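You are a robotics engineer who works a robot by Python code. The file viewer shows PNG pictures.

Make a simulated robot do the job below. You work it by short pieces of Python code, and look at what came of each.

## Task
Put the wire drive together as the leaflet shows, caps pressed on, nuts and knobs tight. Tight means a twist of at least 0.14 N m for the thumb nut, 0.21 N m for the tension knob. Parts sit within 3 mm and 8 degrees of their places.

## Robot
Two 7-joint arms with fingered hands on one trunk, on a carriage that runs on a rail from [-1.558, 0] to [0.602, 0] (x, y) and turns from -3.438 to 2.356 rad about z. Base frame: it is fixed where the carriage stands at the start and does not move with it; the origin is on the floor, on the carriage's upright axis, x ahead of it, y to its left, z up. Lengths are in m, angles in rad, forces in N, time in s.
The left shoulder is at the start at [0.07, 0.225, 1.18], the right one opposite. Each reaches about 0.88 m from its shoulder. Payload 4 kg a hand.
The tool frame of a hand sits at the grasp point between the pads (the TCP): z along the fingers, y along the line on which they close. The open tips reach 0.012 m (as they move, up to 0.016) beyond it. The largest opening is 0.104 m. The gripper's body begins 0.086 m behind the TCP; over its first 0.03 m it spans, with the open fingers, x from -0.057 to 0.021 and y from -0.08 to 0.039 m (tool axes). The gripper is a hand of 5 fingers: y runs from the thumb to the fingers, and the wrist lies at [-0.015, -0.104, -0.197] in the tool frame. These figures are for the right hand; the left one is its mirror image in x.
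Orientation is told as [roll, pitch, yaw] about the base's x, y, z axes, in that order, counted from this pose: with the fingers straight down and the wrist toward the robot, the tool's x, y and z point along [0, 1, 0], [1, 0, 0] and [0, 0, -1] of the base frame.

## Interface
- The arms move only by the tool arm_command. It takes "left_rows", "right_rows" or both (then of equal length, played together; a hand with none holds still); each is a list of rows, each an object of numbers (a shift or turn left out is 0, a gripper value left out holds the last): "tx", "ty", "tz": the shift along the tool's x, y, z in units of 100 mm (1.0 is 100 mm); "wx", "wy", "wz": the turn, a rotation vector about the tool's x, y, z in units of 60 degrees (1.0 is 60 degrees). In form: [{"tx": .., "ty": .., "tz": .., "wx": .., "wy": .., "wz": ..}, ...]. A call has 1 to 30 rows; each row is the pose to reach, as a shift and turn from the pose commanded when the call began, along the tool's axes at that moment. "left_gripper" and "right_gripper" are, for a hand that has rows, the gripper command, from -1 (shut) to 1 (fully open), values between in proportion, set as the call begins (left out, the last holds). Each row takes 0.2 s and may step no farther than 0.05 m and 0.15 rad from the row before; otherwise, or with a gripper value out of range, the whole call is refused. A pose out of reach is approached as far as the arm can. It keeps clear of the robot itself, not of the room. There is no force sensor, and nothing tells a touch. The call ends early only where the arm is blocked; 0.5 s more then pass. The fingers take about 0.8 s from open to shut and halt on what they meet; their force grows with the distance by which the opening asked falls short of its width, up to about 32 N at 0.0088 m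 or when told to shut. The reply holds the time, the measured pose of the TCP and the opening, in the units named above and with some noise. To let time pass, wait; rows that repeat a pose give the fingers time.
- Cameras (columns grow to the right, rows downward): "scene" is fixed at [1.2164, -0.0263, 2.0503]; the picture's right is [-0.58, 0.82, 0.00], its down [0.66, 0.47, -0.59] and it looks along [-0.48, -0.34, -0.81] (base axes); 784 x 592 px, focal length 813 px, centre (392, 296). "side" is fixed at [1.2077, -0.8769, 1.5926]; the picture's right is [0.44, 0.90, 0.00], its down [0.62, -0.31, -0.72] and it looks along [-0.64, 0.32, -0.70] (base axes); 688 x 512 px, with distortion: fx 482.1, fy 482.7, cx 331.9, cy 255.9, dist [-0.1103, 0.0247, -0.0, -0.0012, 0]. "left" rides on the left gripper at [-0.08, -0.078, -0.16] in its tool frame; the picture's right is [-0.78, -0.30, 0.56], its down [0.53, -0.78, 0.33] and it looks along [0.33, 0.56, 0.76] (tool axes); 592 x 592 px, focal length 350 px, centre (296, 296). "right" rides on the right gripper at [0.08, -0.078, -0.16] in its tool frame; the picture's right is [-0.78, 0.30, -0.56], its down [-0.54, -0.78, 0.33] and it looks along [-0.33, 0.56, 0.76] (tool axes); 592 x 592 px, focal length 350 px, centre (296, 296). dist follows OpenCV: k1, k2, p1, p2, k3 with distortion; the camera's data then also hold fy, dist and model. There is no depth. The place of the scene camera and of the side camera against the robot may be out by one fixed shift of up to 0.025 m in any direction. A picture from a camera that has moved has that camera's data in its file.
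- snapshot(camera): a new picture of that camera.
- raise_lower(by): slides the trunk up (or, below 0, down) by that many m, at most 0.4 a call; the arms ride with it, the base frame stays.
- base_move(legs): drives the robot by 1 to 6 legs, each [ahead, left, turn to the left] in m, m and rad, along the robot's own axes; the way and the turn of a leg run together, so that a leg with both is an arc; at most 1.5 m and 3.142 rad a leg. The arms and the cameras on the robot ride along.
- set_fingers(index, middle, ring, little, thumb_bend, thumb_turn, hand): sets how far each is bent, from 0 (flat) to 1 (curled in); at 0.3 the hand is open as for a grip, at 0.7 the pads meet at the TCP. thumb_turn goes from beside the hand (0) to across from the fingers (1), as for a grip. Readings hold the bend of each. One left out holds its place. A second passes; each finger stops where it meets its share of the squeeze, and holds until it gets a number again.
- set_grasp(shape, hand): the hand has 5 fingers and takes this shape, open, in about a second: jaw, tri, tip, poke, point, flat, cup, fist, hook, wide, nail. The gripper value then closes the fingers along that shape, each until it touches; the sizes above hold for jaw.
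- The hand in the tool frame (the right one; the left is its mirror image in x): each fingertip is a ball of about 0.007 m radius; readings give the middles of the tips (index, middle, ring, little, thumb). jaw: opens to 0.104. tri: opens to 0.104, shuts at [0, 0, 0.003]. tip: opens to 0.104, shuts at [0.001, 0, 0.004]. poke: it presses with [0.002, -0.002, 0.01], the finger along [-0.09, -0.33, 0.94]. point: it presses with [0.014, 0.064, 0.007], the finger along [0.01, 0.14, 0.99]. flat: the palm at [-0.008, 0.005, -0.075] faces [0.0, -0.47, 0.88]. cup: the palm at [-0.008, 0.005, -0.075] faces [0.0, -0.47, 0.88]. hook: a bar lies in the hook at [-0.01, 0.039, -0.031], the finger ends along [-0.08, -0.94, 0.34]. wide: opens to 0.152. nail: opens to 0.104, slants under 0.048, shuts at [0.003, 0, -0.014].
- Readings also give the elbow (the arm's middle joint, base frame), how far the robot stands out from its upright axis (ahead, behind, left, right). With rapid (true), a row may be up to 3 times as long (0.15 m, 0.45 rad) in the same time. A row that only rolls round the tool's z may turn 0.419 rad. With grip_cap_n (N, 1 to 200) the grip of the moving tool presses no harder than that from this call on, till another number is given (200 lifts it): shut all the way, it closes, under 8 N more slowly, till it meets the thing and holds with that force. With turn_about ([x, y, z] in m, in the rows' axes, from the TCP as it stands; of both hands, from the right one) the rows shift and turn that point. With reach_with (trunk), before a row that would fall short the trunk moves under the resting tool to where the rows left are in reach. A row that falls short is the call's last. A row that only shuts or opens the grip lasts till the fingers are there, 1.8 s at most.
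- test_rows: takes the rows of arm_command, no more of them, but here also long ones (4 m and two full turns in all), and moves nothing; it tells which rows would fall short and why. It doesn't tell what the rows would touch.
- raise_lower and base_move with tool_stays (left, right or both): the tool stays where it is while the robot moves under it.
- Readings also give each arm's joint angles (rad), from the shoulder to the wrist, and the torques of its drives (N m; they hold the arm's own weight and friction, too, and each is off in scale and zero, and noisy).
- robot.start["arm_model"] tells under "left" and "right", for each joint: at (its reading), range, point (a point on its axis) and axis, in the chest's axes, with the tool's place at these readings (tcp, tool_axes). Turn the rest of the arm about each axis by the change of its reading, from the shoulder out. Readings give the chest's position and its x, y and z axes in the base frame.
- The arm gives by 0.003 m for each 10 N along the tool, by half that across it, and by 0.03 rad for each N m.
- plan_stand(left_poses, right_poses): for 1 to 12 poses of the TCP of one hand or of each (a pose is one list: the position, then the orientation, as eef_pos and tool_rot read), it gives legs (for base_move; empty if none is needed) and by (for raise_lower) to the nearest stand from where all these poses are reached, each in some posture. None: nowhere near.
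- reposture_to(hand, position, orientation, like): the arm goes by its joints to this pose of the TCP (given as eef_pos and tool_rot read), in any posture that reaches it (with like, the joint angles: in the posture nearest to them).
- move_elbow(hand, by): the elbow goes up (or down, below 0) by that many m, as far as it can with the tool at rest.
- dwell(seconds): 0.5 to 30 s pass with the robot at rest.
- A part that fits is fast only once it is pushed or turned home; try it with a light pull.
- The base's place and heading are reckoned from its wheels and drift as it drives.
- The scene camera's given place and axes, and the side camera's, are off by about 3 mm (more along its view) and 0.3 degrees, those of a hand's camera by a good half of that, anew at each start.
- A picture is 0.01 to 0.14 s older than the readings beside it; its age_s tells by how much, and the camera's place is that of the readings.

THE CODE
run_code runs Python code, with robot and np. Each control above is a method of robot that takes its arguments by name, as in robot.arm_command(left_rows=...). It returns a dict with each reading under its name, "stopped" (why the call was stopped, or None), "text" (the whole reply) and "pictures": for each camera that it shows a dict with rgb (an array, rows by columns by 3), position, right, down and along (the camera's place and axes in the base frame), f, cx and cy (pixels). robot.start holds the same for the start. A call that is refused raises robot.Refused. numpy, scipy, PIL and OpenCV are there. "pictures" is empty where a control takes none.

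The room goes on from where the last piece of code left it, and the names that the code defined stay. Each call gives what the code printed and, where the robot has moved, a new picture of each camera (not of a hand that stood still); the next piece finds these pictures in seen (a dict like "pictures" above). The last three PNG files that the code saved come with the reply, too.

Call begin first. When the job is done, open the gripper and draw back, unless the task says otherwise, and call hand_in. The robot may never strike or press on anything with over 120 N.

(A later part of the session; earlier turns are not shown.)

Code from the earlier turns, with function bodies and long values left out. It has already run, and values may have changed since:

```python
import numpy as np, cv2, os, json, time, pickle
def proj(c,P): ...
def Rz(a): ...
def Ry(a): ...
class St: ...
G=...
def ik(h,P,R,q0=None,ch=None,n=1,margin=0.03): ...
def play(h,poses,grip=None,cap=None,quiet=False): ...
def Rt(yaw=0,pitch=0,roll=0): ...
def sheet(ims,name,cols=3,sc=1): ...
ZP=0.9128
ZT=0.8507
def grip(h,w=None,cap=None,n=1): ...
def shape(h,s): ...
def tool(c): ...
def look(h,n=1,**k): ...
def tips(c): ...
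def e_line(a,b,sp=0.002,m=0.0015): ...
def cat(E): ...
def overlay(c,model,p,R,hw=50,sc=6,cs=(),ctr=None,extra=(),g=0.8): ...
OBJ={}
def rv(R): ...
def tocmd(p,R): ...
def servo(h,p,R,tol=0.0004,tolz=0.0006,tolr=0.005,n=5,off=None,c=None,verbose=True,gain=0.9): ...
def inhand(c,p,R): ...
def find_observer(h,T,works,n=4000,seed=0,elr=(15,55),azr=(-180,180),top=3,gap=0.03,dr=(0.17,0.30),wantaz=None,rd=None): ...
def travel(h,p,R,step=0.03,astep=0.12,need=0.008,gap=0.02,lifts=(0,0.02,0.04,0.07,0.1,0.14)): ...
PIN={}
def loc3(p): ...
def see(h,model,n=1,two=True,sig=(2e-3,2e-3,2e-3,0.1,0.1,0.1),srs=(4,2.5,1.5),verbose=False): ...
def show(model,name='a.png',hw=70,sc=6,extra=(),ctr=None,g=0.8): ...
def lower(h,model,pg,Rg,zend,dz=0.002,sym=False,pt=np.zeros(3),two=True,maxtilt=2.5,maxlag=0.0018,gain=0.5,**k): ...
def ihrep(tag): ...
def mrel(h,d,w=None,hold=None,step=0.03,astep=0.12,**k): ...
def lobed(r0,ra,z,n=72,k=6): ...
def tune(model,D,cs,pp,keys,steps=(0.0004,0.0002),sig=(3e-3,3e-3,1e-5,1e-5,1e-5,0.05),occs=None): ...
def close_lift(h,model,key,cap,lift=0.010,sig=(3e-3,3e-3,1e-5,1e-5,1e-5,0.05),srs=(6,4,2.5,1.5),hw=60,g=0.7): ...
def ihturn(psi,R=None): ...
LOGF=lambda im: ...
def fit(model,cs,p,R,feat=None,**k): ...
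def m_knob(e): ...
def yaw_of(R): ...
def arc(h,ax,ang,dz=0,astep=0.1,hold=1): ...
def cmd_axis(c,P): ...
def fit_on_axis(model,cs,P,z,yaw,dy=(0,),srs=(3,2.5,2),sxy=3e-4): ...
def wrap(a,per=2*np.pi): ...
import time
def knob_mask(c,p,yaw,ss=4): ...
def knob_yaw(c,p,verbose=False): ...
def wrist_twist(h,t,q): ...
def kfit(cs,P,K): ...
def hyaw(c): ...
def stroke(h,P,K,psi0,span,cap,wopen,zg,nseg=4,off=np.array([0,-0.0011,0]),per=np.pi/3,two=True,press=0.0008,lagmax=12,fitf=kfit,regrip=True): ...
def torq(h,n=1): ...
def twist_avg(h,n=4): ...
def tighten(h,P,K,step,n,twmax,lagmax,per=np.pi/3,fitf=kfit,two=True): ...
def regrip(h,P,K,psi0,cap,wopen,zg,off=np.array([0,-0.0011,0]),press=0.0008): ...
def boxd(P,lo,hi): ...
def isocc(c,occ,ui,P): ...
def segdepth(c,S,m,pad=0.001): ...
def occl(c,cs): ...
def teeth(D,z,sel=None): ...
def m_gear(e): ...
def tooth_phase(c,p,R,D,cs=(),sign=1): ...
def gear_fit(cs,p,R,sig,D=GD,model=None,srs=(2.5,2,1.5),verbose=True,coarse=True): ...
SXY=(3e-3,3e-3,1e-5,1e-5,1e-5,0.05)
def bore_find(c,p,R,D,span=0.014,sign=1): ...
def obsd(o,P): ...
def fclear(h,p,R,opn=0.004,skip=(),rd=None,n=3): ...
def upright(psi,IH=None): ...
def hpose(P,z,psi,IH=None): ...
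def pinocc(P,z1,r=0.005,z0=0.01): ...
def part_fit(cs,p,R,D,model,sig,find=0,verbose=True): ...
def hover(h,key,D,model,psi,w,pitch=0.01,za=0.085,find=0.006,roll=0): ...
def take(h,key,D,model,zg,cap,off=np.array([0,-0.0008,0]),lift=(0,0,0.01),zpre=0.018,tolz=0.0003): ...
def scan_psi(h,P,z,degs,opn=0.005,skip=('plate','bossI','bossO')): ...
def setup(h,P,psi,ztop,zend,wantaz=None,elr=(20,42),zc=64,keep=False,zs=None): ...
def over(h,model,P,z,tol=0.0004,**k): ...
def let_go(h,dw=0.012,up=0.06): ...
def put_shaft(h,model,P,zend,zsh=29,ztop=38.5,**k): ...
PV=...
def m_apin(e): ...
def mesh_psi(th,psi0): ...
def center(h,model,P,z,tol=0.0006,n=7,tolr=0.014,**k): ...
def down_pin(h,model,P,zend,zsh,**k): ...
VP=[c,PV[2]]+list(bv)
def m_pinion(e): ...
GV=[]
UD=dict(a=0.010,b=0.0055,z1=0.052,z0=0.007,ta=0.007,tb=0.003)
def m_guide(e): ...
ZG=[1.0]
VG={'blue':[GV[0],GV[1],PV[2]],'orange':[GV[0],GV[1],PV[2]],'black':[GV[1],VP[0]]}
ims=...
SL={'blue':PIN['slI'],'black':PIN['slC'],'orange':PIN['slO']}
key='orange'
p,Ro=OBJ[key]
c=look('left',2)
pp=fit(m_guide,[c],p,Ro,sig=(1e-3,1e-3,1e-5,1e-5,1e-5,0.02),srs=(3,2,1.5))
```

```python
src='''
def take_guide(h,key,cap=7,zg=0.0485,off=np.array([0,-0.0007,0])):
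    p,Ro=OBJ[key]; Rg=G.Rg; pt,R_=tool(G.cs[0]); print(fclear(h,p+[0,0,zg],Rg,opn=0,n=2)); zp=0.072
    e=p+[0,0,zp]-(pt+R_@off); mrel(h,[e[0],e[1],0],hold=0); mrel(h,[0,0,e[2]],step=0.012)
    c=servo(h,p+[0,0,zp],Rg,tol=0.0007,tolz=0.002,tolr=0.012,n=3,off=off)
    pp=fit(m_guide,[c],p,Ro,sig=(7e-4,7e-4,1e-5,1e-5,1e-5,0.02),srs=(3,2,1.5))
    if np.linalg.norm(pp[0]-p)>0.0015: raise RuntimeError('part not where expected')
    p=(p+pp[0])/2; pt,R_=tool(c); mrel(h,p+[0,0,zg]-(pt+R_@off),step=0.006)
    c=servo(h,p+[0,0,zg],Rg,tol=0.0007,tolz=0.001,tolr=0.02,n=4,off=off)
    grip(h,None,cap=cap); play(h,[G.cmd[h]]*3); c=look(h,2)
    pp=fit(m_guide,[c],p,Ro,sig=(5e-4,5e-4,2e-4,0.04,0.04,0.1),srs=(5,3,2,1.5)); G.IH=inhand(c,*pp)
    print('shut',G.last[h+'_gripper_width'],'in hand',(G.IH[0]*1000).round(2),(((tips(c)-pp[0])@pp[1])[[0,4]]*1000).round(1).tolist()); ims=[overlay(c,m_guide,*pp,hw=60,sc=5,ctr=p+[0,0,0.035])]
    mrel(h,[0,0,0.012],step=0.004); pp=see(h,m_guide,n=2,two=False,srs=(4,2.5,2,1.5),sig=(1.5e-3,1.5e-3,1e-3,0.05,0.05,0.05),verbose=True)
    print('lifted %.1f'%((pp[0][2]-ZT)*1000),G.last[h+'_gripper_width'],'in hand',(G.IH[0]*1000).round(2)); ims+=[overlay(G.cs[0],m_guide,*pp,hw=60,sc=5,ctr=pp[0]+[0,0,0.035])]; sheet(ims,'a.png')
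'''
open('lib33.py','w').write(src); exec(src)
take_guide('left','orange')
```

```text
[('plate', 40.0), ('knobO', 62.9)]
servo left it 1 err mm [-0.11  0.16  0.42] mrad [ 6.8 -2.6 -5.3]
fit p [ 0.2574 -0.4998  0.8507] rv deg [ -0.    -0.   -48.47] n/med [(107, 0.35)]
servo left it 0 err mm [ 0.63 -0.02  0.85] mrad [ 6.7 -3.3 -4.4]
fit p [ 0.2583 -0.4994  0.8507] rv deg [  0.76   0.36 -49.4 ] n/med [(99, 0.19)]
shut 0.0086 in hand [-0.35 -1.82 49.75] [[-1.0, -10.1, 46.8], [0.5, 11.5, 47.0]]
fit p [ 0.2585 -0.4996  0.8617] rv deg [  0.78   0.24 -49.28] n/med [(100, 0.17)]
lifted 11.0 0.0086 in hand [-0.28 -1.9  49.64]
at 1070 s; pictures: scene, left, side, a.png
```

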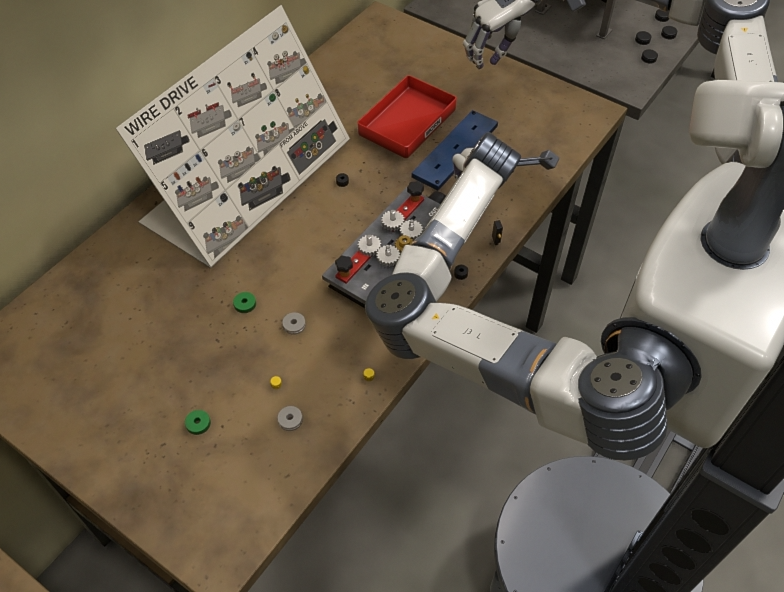

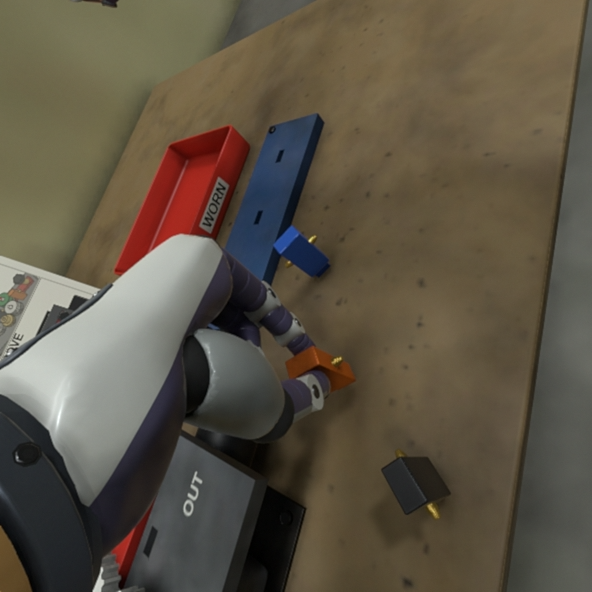

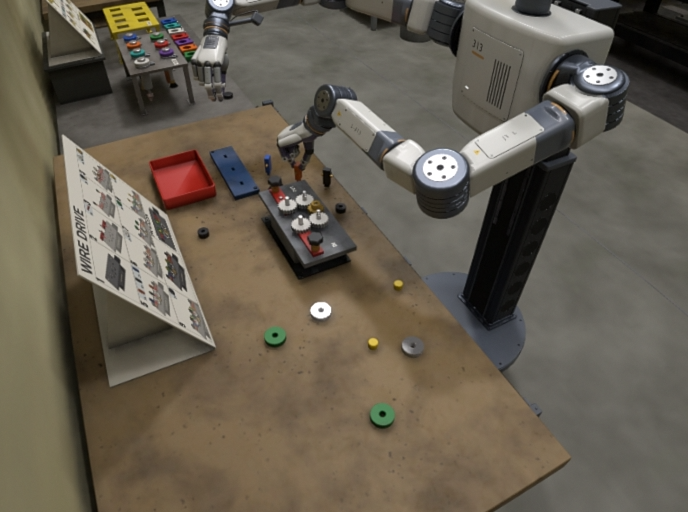

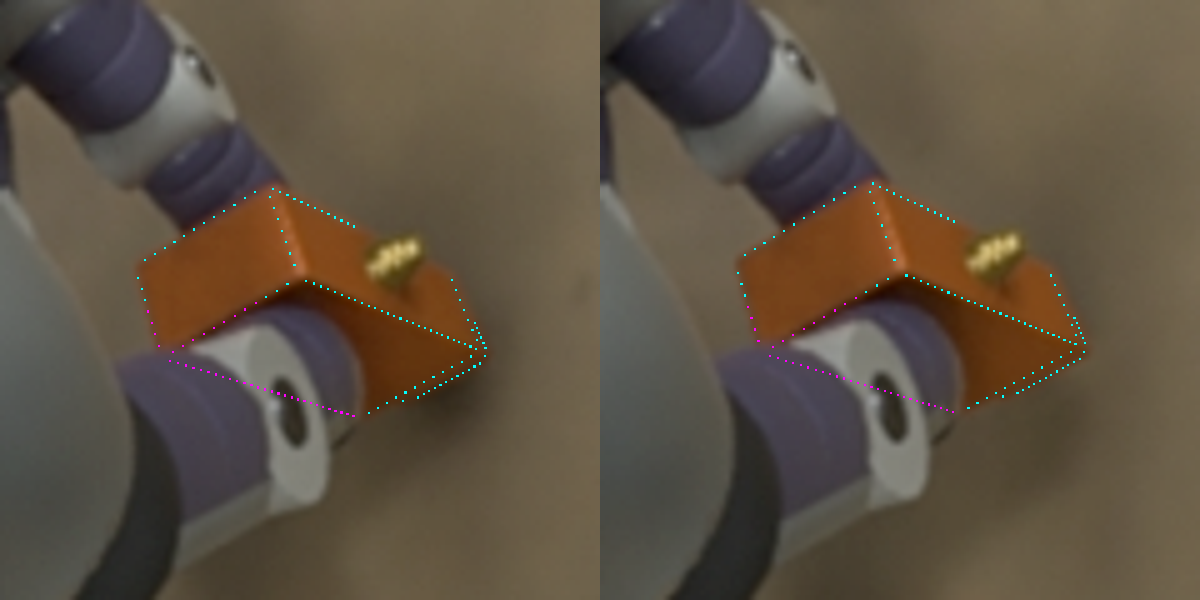

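```python
def gpsi(): return -wrap(yaw_of(upright(0)@G.IH[1]),np.pi)
mrel('left',[0,0,0.04],step=0.012,hold=0); mrel('left',[0,0,0.075],step=0.018)
psi=gpsi(); print(np.degrees(psi)); P=SL['orange']; print(fclear('left',*hpose(P,-10,psi),opn=0.005))
travel('left',*hpose(P,58,psi),step=0.018,astep=0.07)
T=[P+[0,0,z] for z in(0.0,0.012,0.03,0.055)]
ob=find_observer('right',T,[hpose(P,3,psi),hpose(P,-10,psi),hpose(P,58,psi)],elr=(18,38),dr=(0.16,0.26),wantaz=168,azr=(140,176),top=1); travel('right',*ob[0])
mrel('left',[0,0,-0.03],step=0.01)
pp=see('left',m_guide,n=2,srs=(4,2.5,2,1.5),verbose=True); print(G.IH[0]*1000,[c['n'] for c in G.cs])
def slot(P): return np.concatenate([e_line(P+a,P+b,0.001,0)[0] for a,b in zip(np.array([[-7.5,-3.5,0],[7.5,-3.5,0],[7.5,3.5,0],[-7.5,3.5,0]])/1000,np.array([[7.5,-3.5,0],[7.5,3.5,0],[-7.5,3.5,0],[-7.5,-3.5,0]])/1000)])
show(m_guide,hw=90,sc=4,ctr=P+[0,0,0.035],extra=[slot(P)])
```

```text
-0.15673672786802775
[('knobO', 13.3), ('gSO', 15.2), ('gAO', 16.7)]
obs score 1.43 dist 0.160 el 25 az 166 ang 40 blk 0.00 [134. 105.] [ 0.3287 -0.6951  0.9359] [ 1.36  0.75 -1.62  1.33  2.42 -0.43 -1.59]
fit p [ 0.3826 -0.5713  0.9418] rv deg [ 0.59 -1.54  1.01] n/med [(91, 0.49), (121, 0.39)]
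[ 0.7523 -2.4773 49.9117] [171, 58]
at 1079 s; pictures: scene, right, left, side, a.png
```

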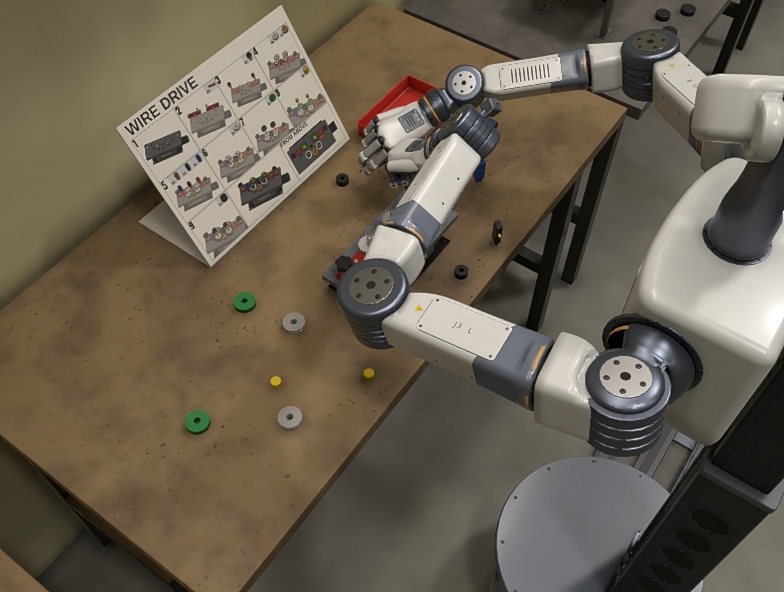

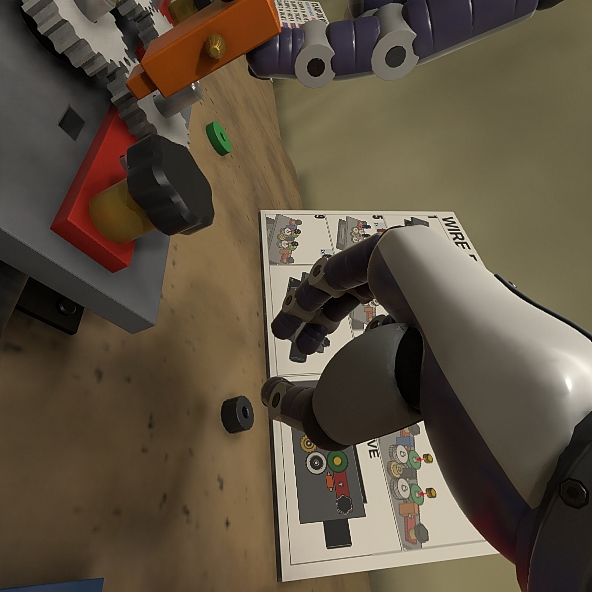

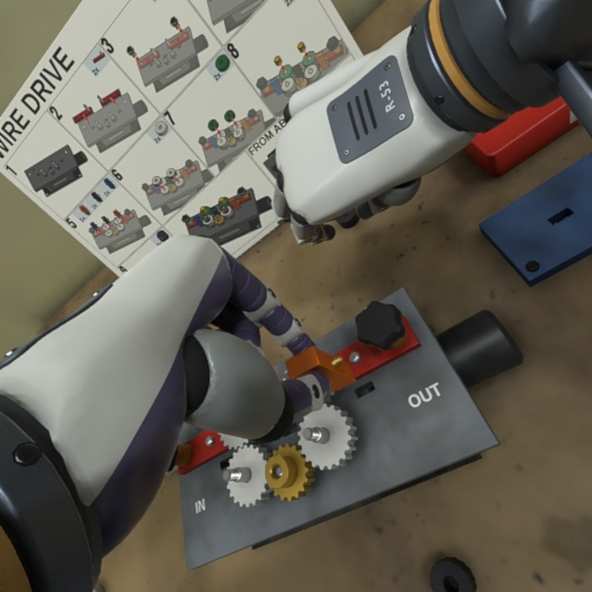

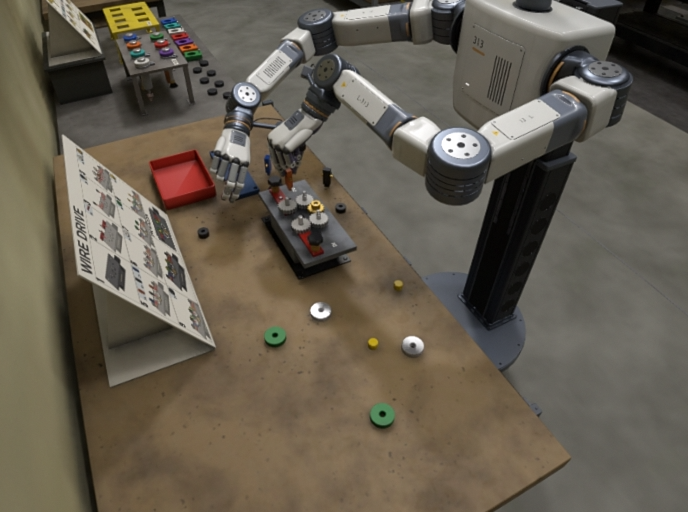

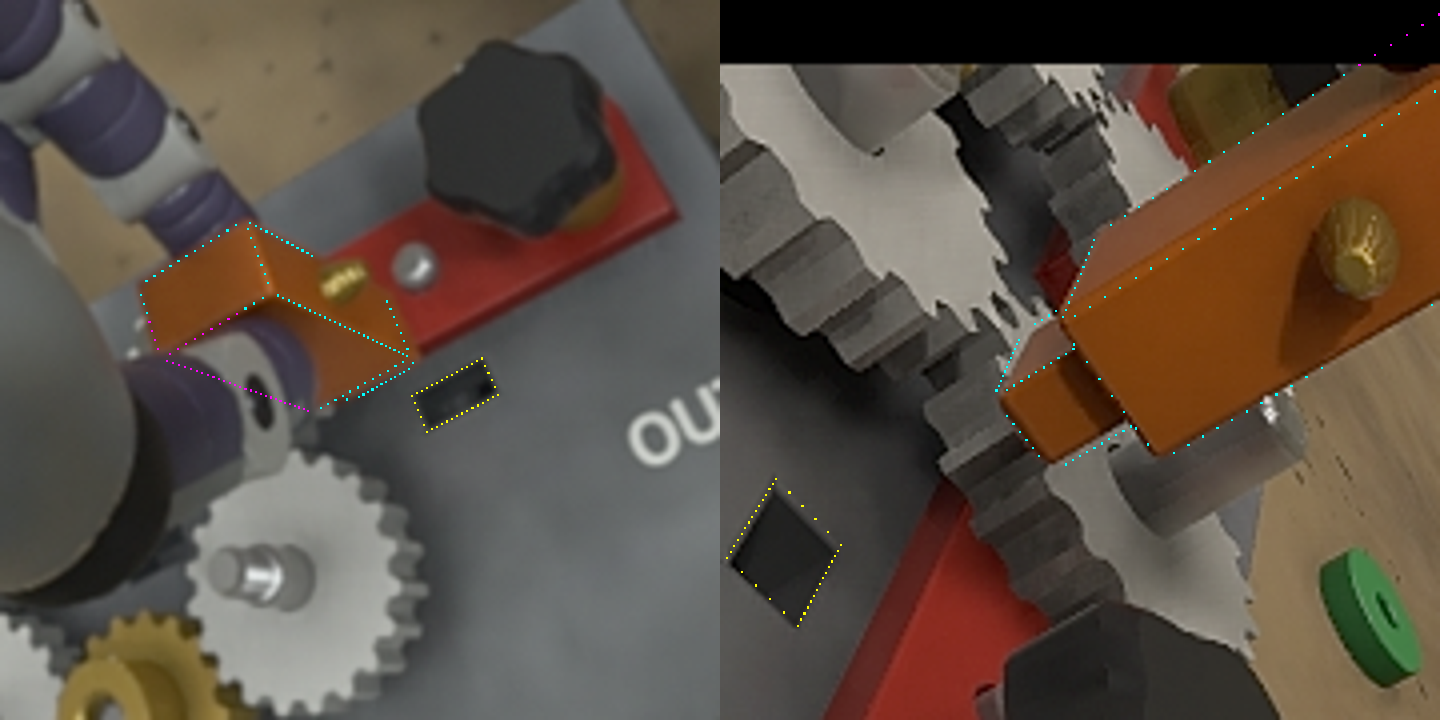

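```python
mrel('left',np.r_[(P-pp[0])[:2],-0.020],step=0.006)
pp=see('left',m_guide,n=3,srs=(4,2.5,2,1.5),verbose=True)
tune(m_guide,UD,G.cs,pp,['ta','tb','a','b','z0'],steps=(0.0003,0.00015),sig=(1e-3,1e-3,1e-3,0.03,0.03,0.03))
G.pp=pp=fit(m_guide,G.cs,*pp,sig=(1e-3,1e-3,1e-3,0.03,0.03,0.03),srs=(2,1.5)); G.IH=inhand(G.cs[0],*pp); print(loc3(pp[0]))
show(m_guide,hw=55,sc=7,ctr=P+[0,0,0.012],extra=[slot(P)])
```

```text
fit p [ 0.3822 -0.5708  0.9223] rv deg [ 0.86 -1.73 -0.76] n/med [(96, 0.65), (137, 0.56)]
{'a': 9.6, 'b': 6.3, 'z1': 53.1, 'z0': 10.0, 'ta': 6.4, 'tb': 3.3} 0.295
fit p [ 0.3828 -0.5715  0.9222] rv deg [ 0.34 -1.95 -1.03] n/med [(90, 0.37), (140, 0.25)]
[-69.16  -1.04   9.43]
at 1080 s; pictures: scene, left, side, a.png
```

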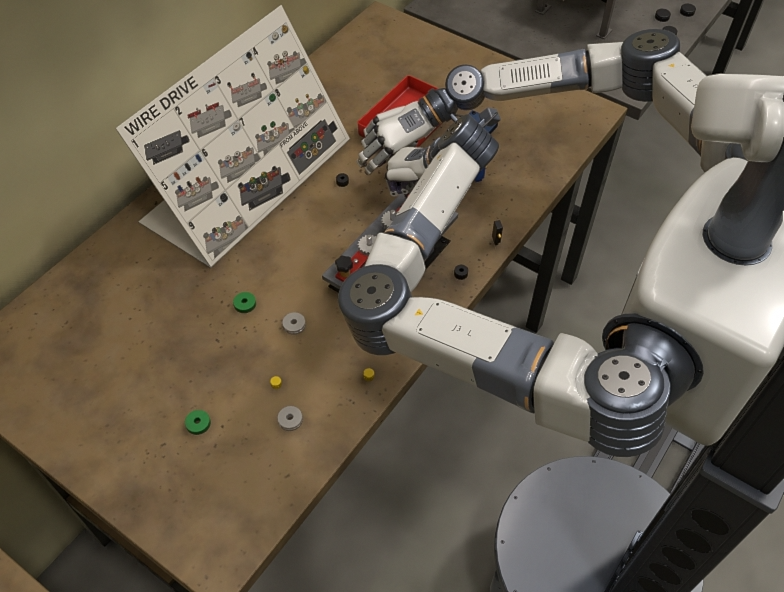

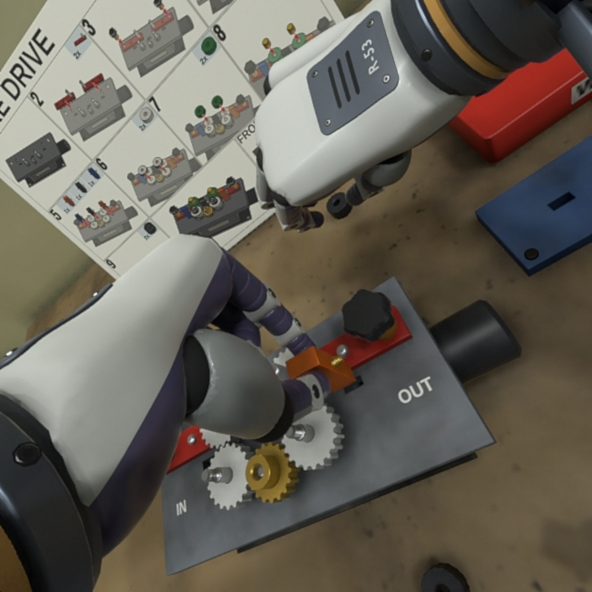

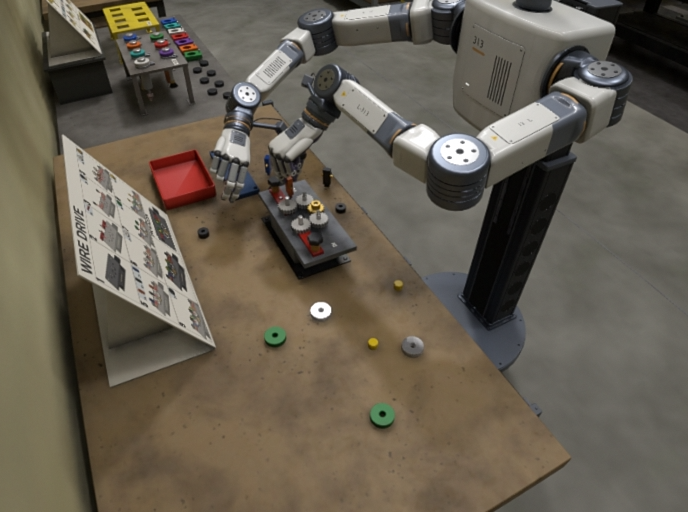

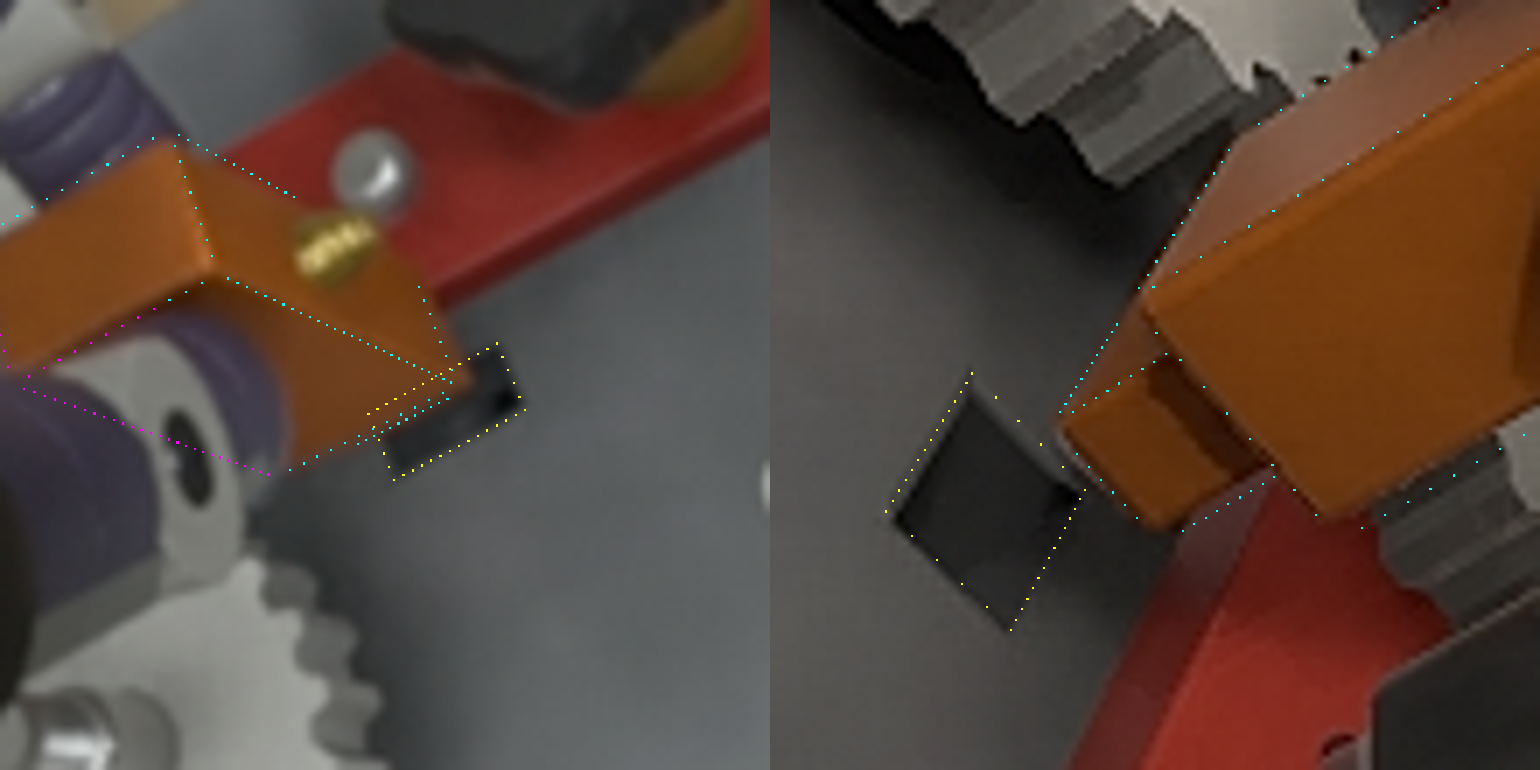

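```python
UD.update(a=0.0093,b=0.0057,z1=0.0531,z0=0.010,ta=0.0068,tb=0.0028)
res=[]
for t in(-0.03,0,0.03):
    R_=Ry(t)@Rz(yaw_of(pp[1])); top=pp[0]+pp[1]@[0,0,0.047]
    q=fit(m_guide,G.cs,top-R_@[0,0,0.047],R_,sig=(1e-3,1e-3,1e-3,0.03,0.03,0.03),srs=(3,2,1.5)); res.append((sum(a*np.exp(-(b/0.4)**2) for a,b in G.fitq),q)); print(loc3(q[0]))
G.pp=pp=max(res,key=lambda x:x[0])[1]; G.IH=inhand(G.cs[0],*pp)
show(m_guide,hw=62,sc=6,ctr=P+[0,0,0.024],extra=[slot(P)])
```

```text
fit p [ 0.3816 -0.5709  0.9227] rv deg [ 0.53 -1.27 -0.11] n/med [(104, 0.47), (149, 0.49)]
[-70.42  -0.38   9.87]
fit p [ 0.3814 -0.5709  0.9227] rv deg [ 0.54 -1.07 -0.14] n/med [(103, 0.42), (149, 0.44)]
[-70.61  -0.36   9.91]
fit p [ 0.3811 -0.5708  0.9227] rv deg [ 0.59 -0.77 -0.16] n/med [(103, 0.43), (147, 0.44)]
[-70.87  -0.32   9.91]
at 1080 s; pictures: a.png
```

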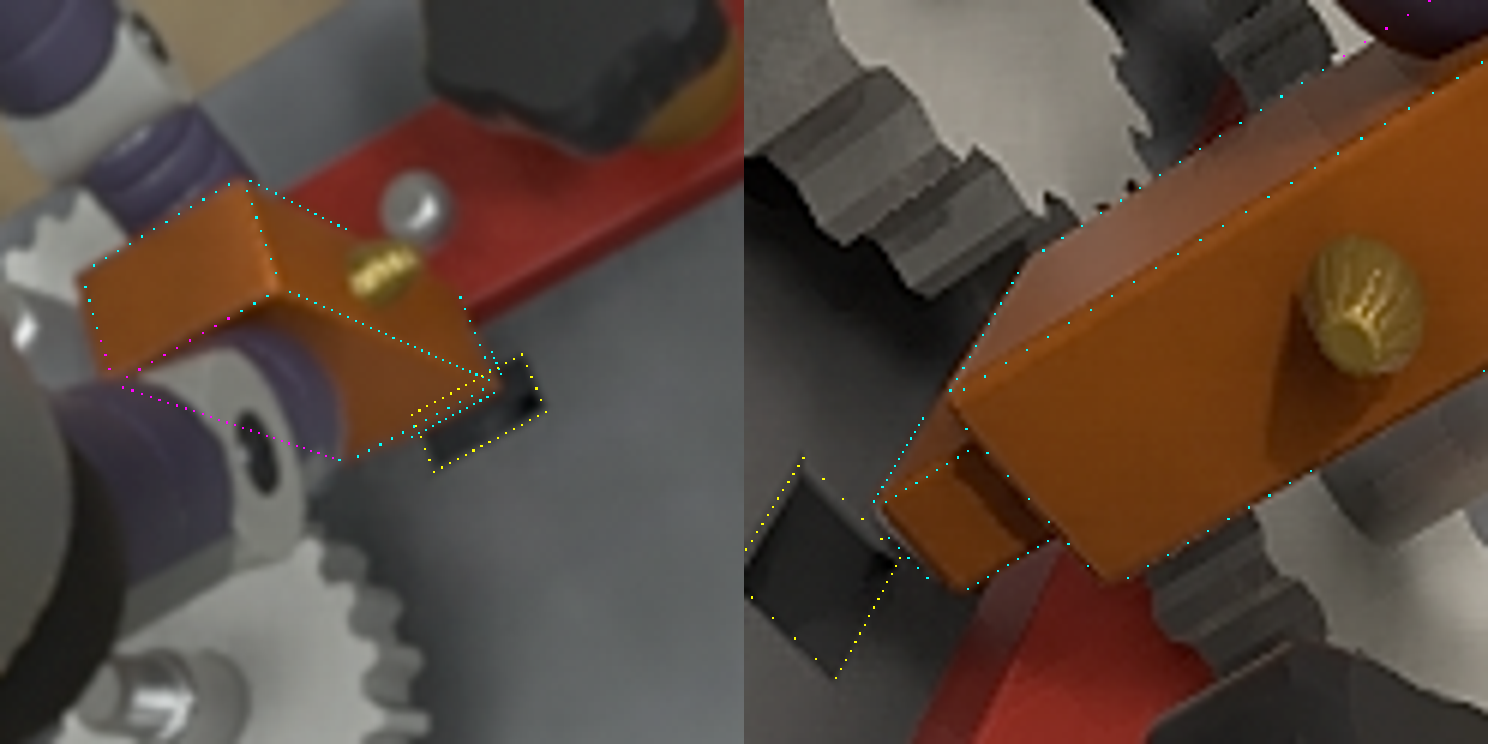

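```python
UD.update(ta=0.0064,tb=0.0027)
src='''
KU=dict(srs=(3,2,1.5),sig=(1.5e-3,1.5e-3,1.5e-3,0.03,0.03,0.05))
def center_g(h,P,z,tol=0.00045,n=8,tolr=0.014):
    pg=np.r_[P[:2],ZP+z/1000]; Rg=Rz(np.pi*np.round(yaw_of(G.pp[1])/np.pi))
    for i in range(n+1):
        p,R=see(h,m_guide,**KU) if i else G.pp; e=pg-p; w=rv(Rg@R.T)
        print('  at',loc3(p),'err',(-e*1000).round(2),'deg',np.degrees(-w).round(2),[(a,round(b,2)) for a,b in G.fitq],'w',G.last[h+'_gripper_width'])
        if np.hypot(*e[:2])<tol and abs(e[2])<0.001 and np.linalg.norm(w)<tolr: return True
        if i==n or np.linalg.norm(e)>0.03 or np.linalg.norm(w)>0.2 or G.fitq[0][0]<20: return False
        if np.linalg.norm(w)<tolr*0.6: w=w*0
        g=0.9 if i==0 or np.linalg.norm(e)>0.002 else 0.55
        mrel(h,g*e-0.85*np.cross(w,p-tool(G.cs[0])[0]),0.85*w,step=0.005,astep=0.04)
'''
open('lib34.py','w').write(src); exec(src)
ok=center_g('left',P,2.2); print(ok)
if ok: print(lower('left',m_guide,P,np.eye(3),-4,dz=0.0015,maxlag=0.0013,gain=0.4,**KU))
show(m_guide,hw=62,sc=6,ctr=P+[0,0,0.02],extra=[slot(P)])
```

```text
at [-70.87  -0.32   9.91] err [-0.98 -0.3   7.71] deg [ 0.58 -0.77 -0.15] [(103, 0.43), (147, 0.44)] w 0.0086
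  at [-69.84  -0.61   3.4 ] err [ 0.04 -0.59  1.2 ] deg [ 0.51 -0.37 -0.9 ] [(95, 0.44), (145, 0.37)] w 0.0086
  at [-68.97  -0.35   1.91] err [ 0.91 -0.32 -0.29] deg [ 0.03 -0.61 -0.24] [(92, 0.26), (142, 0.37)] w 0.0086
  at [-70.91   0.79   1.91] err [-1.03  0.81 -0.29] deg [-0.05  0.44 -0.26] [(97, 0.47), (147, 0.37)] w 0.0086
  at [-69.2   -0.18   2.64] err [ 0.68 -0.16  0.44] deg [ 0.29 -0.59  1.56] [(93, 0.33), (138, 0.41)] w 0.0086
  at [-70.88   0.67   2.62] err [-1.    0.7   0.42] deg [ 0.2  -0.06  0.61] [(93, 0.27), (140, 0.49)] w 0.0086
  at [-69.5    0.29   2.91] err [0.39 0.32 0.71] deg [0.13 0.04 0.07] [(94, 0.28), (140, 0.44)] w 0.0086
  at [-69.35   0.53   1.91] err [ 0.53  0.55 -0.29] deg [ 0.16 -0.22 -0.04] [(94, 0.28), (141, 0.35)] w 0.0086
  at [-69.36   0.37   1.37] err [ 0.53  0.39 -0.83] deg [ 0.22  0.01 -0.02] [(92, 0.31), (139, 0.33)] w 0.0086
False
at 1085 s; pictures: scene, left, side, a.png
```

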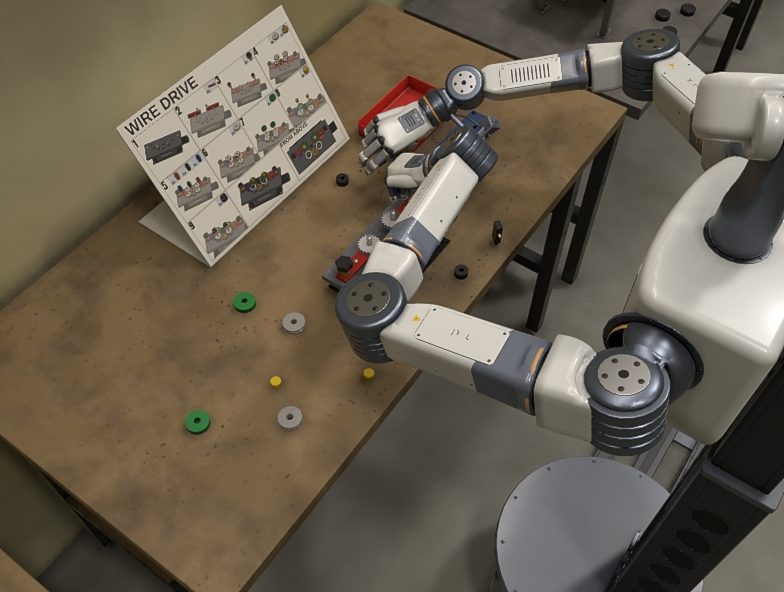

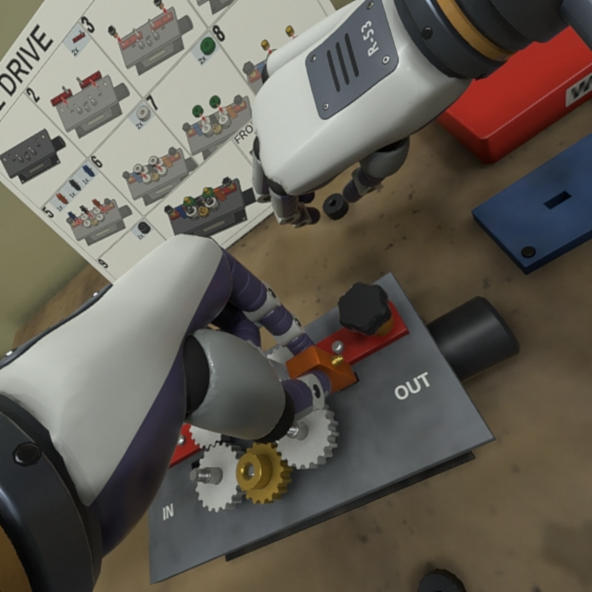

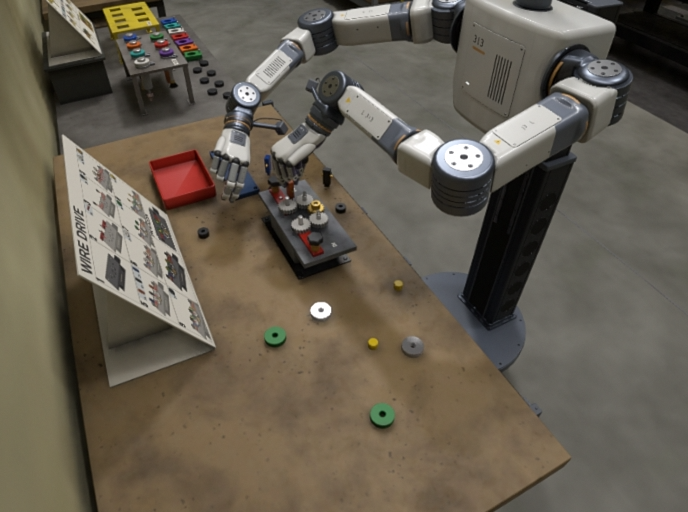

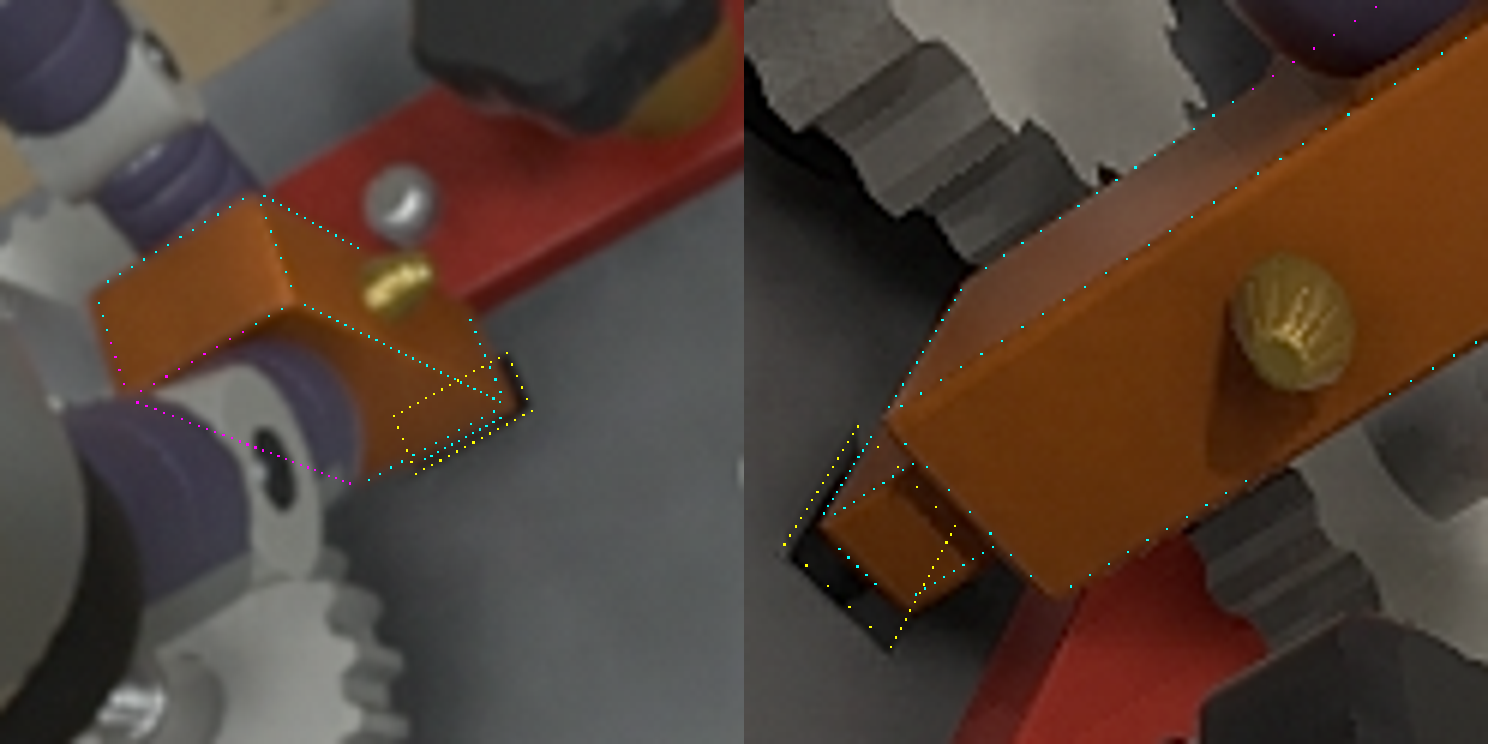

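```python
src='''
UD=dict(a=0.0097,b=0.006,z1=0.0533,z0=0.010,ta=0.0068,tb=0.0029,rho=0.001,rt=0.0004)
def sil_box(e,lo,hi,rho,sp):
    lo=np.array(lo,float)+rho;hi=np.array(hi,float)-rho;E=[]
    vis={(a,s):(e[a]>hi[a] if s else e[a]<lo[a]) for a in range(3) for s in(0,1)}
    for a in range(3):
        b,c=[k for k in range(3) if k!=a]
        for sb in(0,1):
            for sc in(0,1):
                if vis[b,sb]==vis[c,sc]: continue
                p=np.zeros(3);p[b]=(lo,hi)[sb][b];p[c]=(lo,hi)[sc][c];q=p.copy();p[a]=lo[a];q[a]=hi[a]
                P,T=e_line(p,q,sp,0.0005); n=np.cross(T[0],e-p); n/=np.linalg.norm(n); o=np.zeros(3); o[b]=2*sb-1; o[c]=2*sc-1
                E.append((P+rho*n*np.sign(n@o),T))
    return E
def ray_box(e,P,lo,hi):
    d=e-P; t0=(np.array(lo)-P)/d; t1=(np.array(hi)-P)/d; return np.minimum(t0,t1).max(1)<np.maximum(t0,t1).min(1)
def m_guide(e):
    d=UD; lo,hi=np.array([-d['a'],-d['b'],d['z0']]),np.array([d['a'],d['b'],d['z1']])
    P,T=cat(sil_box(e,lo,hi,d['rho'],0.001)); k=~ray_box(e,P,(-0.0175,-0.0035,0.030),(0.0175,0.0035,0.038))
    P2,T2=cat(sil_box(e,(-d['ta'],-d['tb'],0),(d['ta'],d['tb'],d['z0']+0.002),d['rt'],0.0006))
    k2=~ray_box(e,P2,lo-0.0004,hi+0.0004)&(P2[:,2]+ZG[0]>0.0005)
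    k&=~ray_box(e,P,(-d['ta']-0.0004,-d['tb']-0.0004,0),(d['ta']+0.0004,d['tb']+0.0004,d['z0']))
    return cat([(P[k],T[k]),(P2[k2],T2[k2])])
def tune_multi(model,D,sets,keys,steps):
    def cost():
        t=0
        for s in sets:
            s[1]=fit(model,s[0],*s[1],sig=s[2],srs=(2,),verbose=False,occs=s[3]); p,R=s[1]
            r=np.concatenate([((proj(c,p+P@R.T)-U)*n).sum(1) for c,P,U,n,w in G.fitO]); t+=np.mean(np.minimum(np.abs(r),1.0))
        return t/len(sets)
    best=cost()
    for st in steps:
        for k in keys:
            for sg in(1,-1):
                imp=False
                for it in range(4):
                    D[k]+=sg*st; c=cost()
                    if c<best-1e-4: best=c; imp=True
                    else: D[k]-=sg*st; break
                if imp: break
    print({k:round(v*1000,2) for k,v in D.items()},round(best,3))
'''
open('lib35.py','w').write(src); exec(src)
t0=time.time(); CUR=G.cs
sets=[[VG[k],OBJ[k],SXY,[occl(c,[]) for c in VG[k]]] for k in('blue','orange')]+[[CUR,G.pp,(1.5e-3,1.5e-3,1.5e-3,0.03,0.03,0.03),[occl(c,CUR) for c in CUR]]]
for s in sets: s[1]=fit(m_guide,s[0],*s[1],sig=s[2],srs=(4,3,2),occs=s[3])
tune_multi(m_guide,UD,sets,['a','b','z0','z1','ta','tb','rho'],(0.0003,0.00015)); print(time.time()-t0)
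G.pp=pp=fit(m_guide,CUR,*sets[2][1],sig=sets[2][2],srs=(2,1.5)); G.cs=CUR; G.IH=inhand(CUR[0],*pp); print(loc3(pp[0]))
show(m_guide,hw=62,sc=6,ctr=P+[0,0,0.02],extra=[slot(P)])
```

```text
fit p [ 0.1775 -0.5505  0.8507] rv deg [ -0.    -0.   -35.28] n/med [(129, 0.35), (145, 0.17), (132, 0.44)]
fit p [ 0.2576 -0.4998  0.8507] rv deg [ -0.    -0.   -49.74] n/med [(127, 0.17), (128, 0.23), (119, 0.29)]
fit p [ 0.3821 -0.5703  0.9143] rv deg [0.23 1.15 0.03] n/med [(69, 0.17), (144, 0.27)]
{'a': 9.55, 'b': 6.0, 'z1': 53.9, 'z0': 9.7, 'ta': 6.35, 'tb': 3.05, 'rho': 1.15, 'rt': 0.4} 0.283
11.821962118148804
fit p [ 0.3826 -0.5705  0.9139] rv deg [-0.18  0.01  0.68] n/med [(66, 0.17), (129, 0.27)]
[-69.38   0.01   1.14]
at 1085 s; pictures: a.png
```

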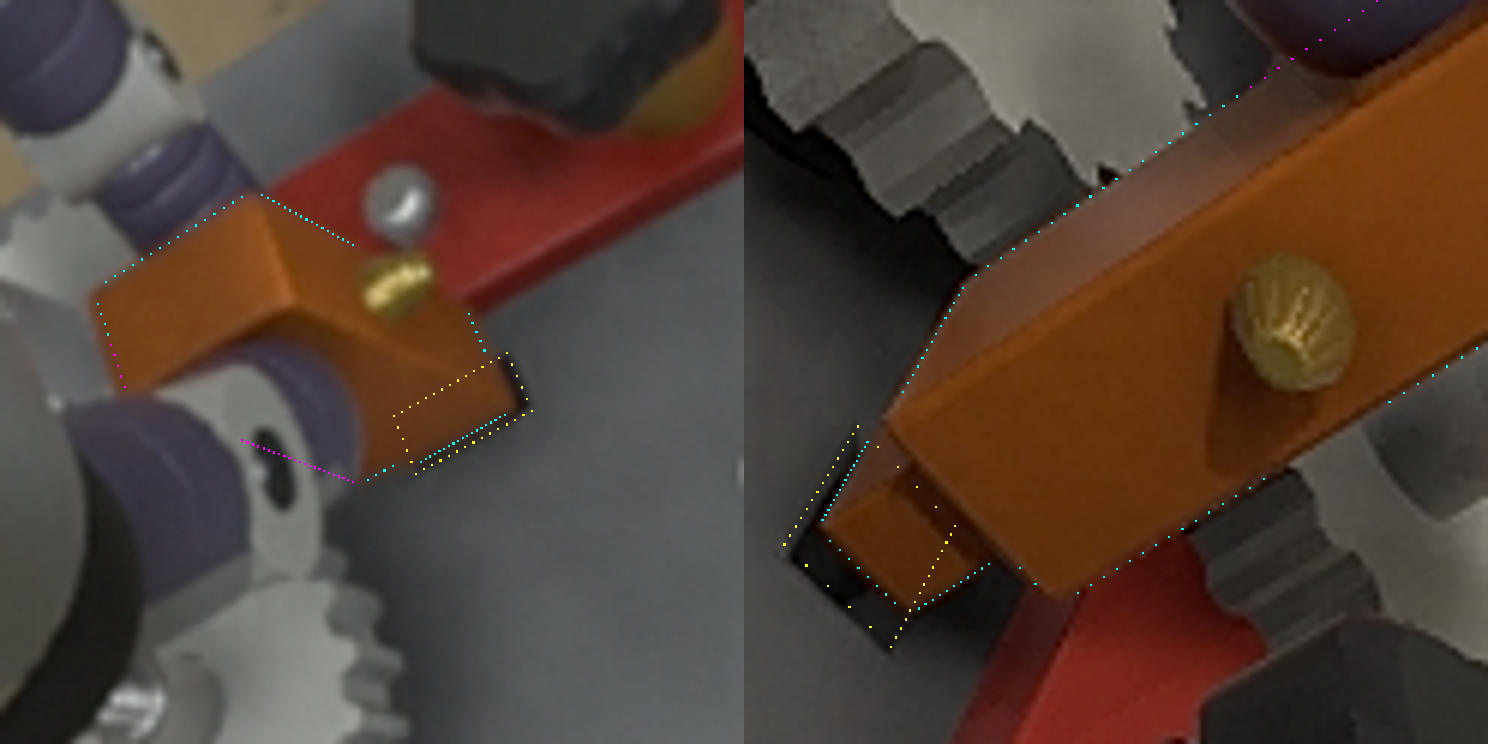

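```python
print(lower('left',m_guide,P,np.eye(3),-3.5,dz=0.0015,maxlag=0.0014,gain=0.3,**KU))
show(m_guide,hw=62,sc=6,ctr=P+[0,0,0.02],extra=[slot(P)])
```

```text
at [-71.18   0.19  -0.09] lag 0.27 deg [0.04 1.94 1.33] [(64, 0.32), (82, 0.38)] w 0.0087 F [ 0.2 -0.6 -0.6]
  at [-71.29  -0.02  -0.56] lag 1.30 deg [-1.02  1.41  0.59] [(61, 0.46), (88, 0.25)] w 0.0087 F [ 0.3 -0.2 -1.7]
  at [-71.14   0.04  -0.52] lag 2.84 deg [-0.69  1.15  1.2 ] [(62, 0.42), (83, 0.32)] w 0.009 F [ 0.  -1.9 -4.7]
lag
at 1086 s; pictures: scene, side, a.png
```

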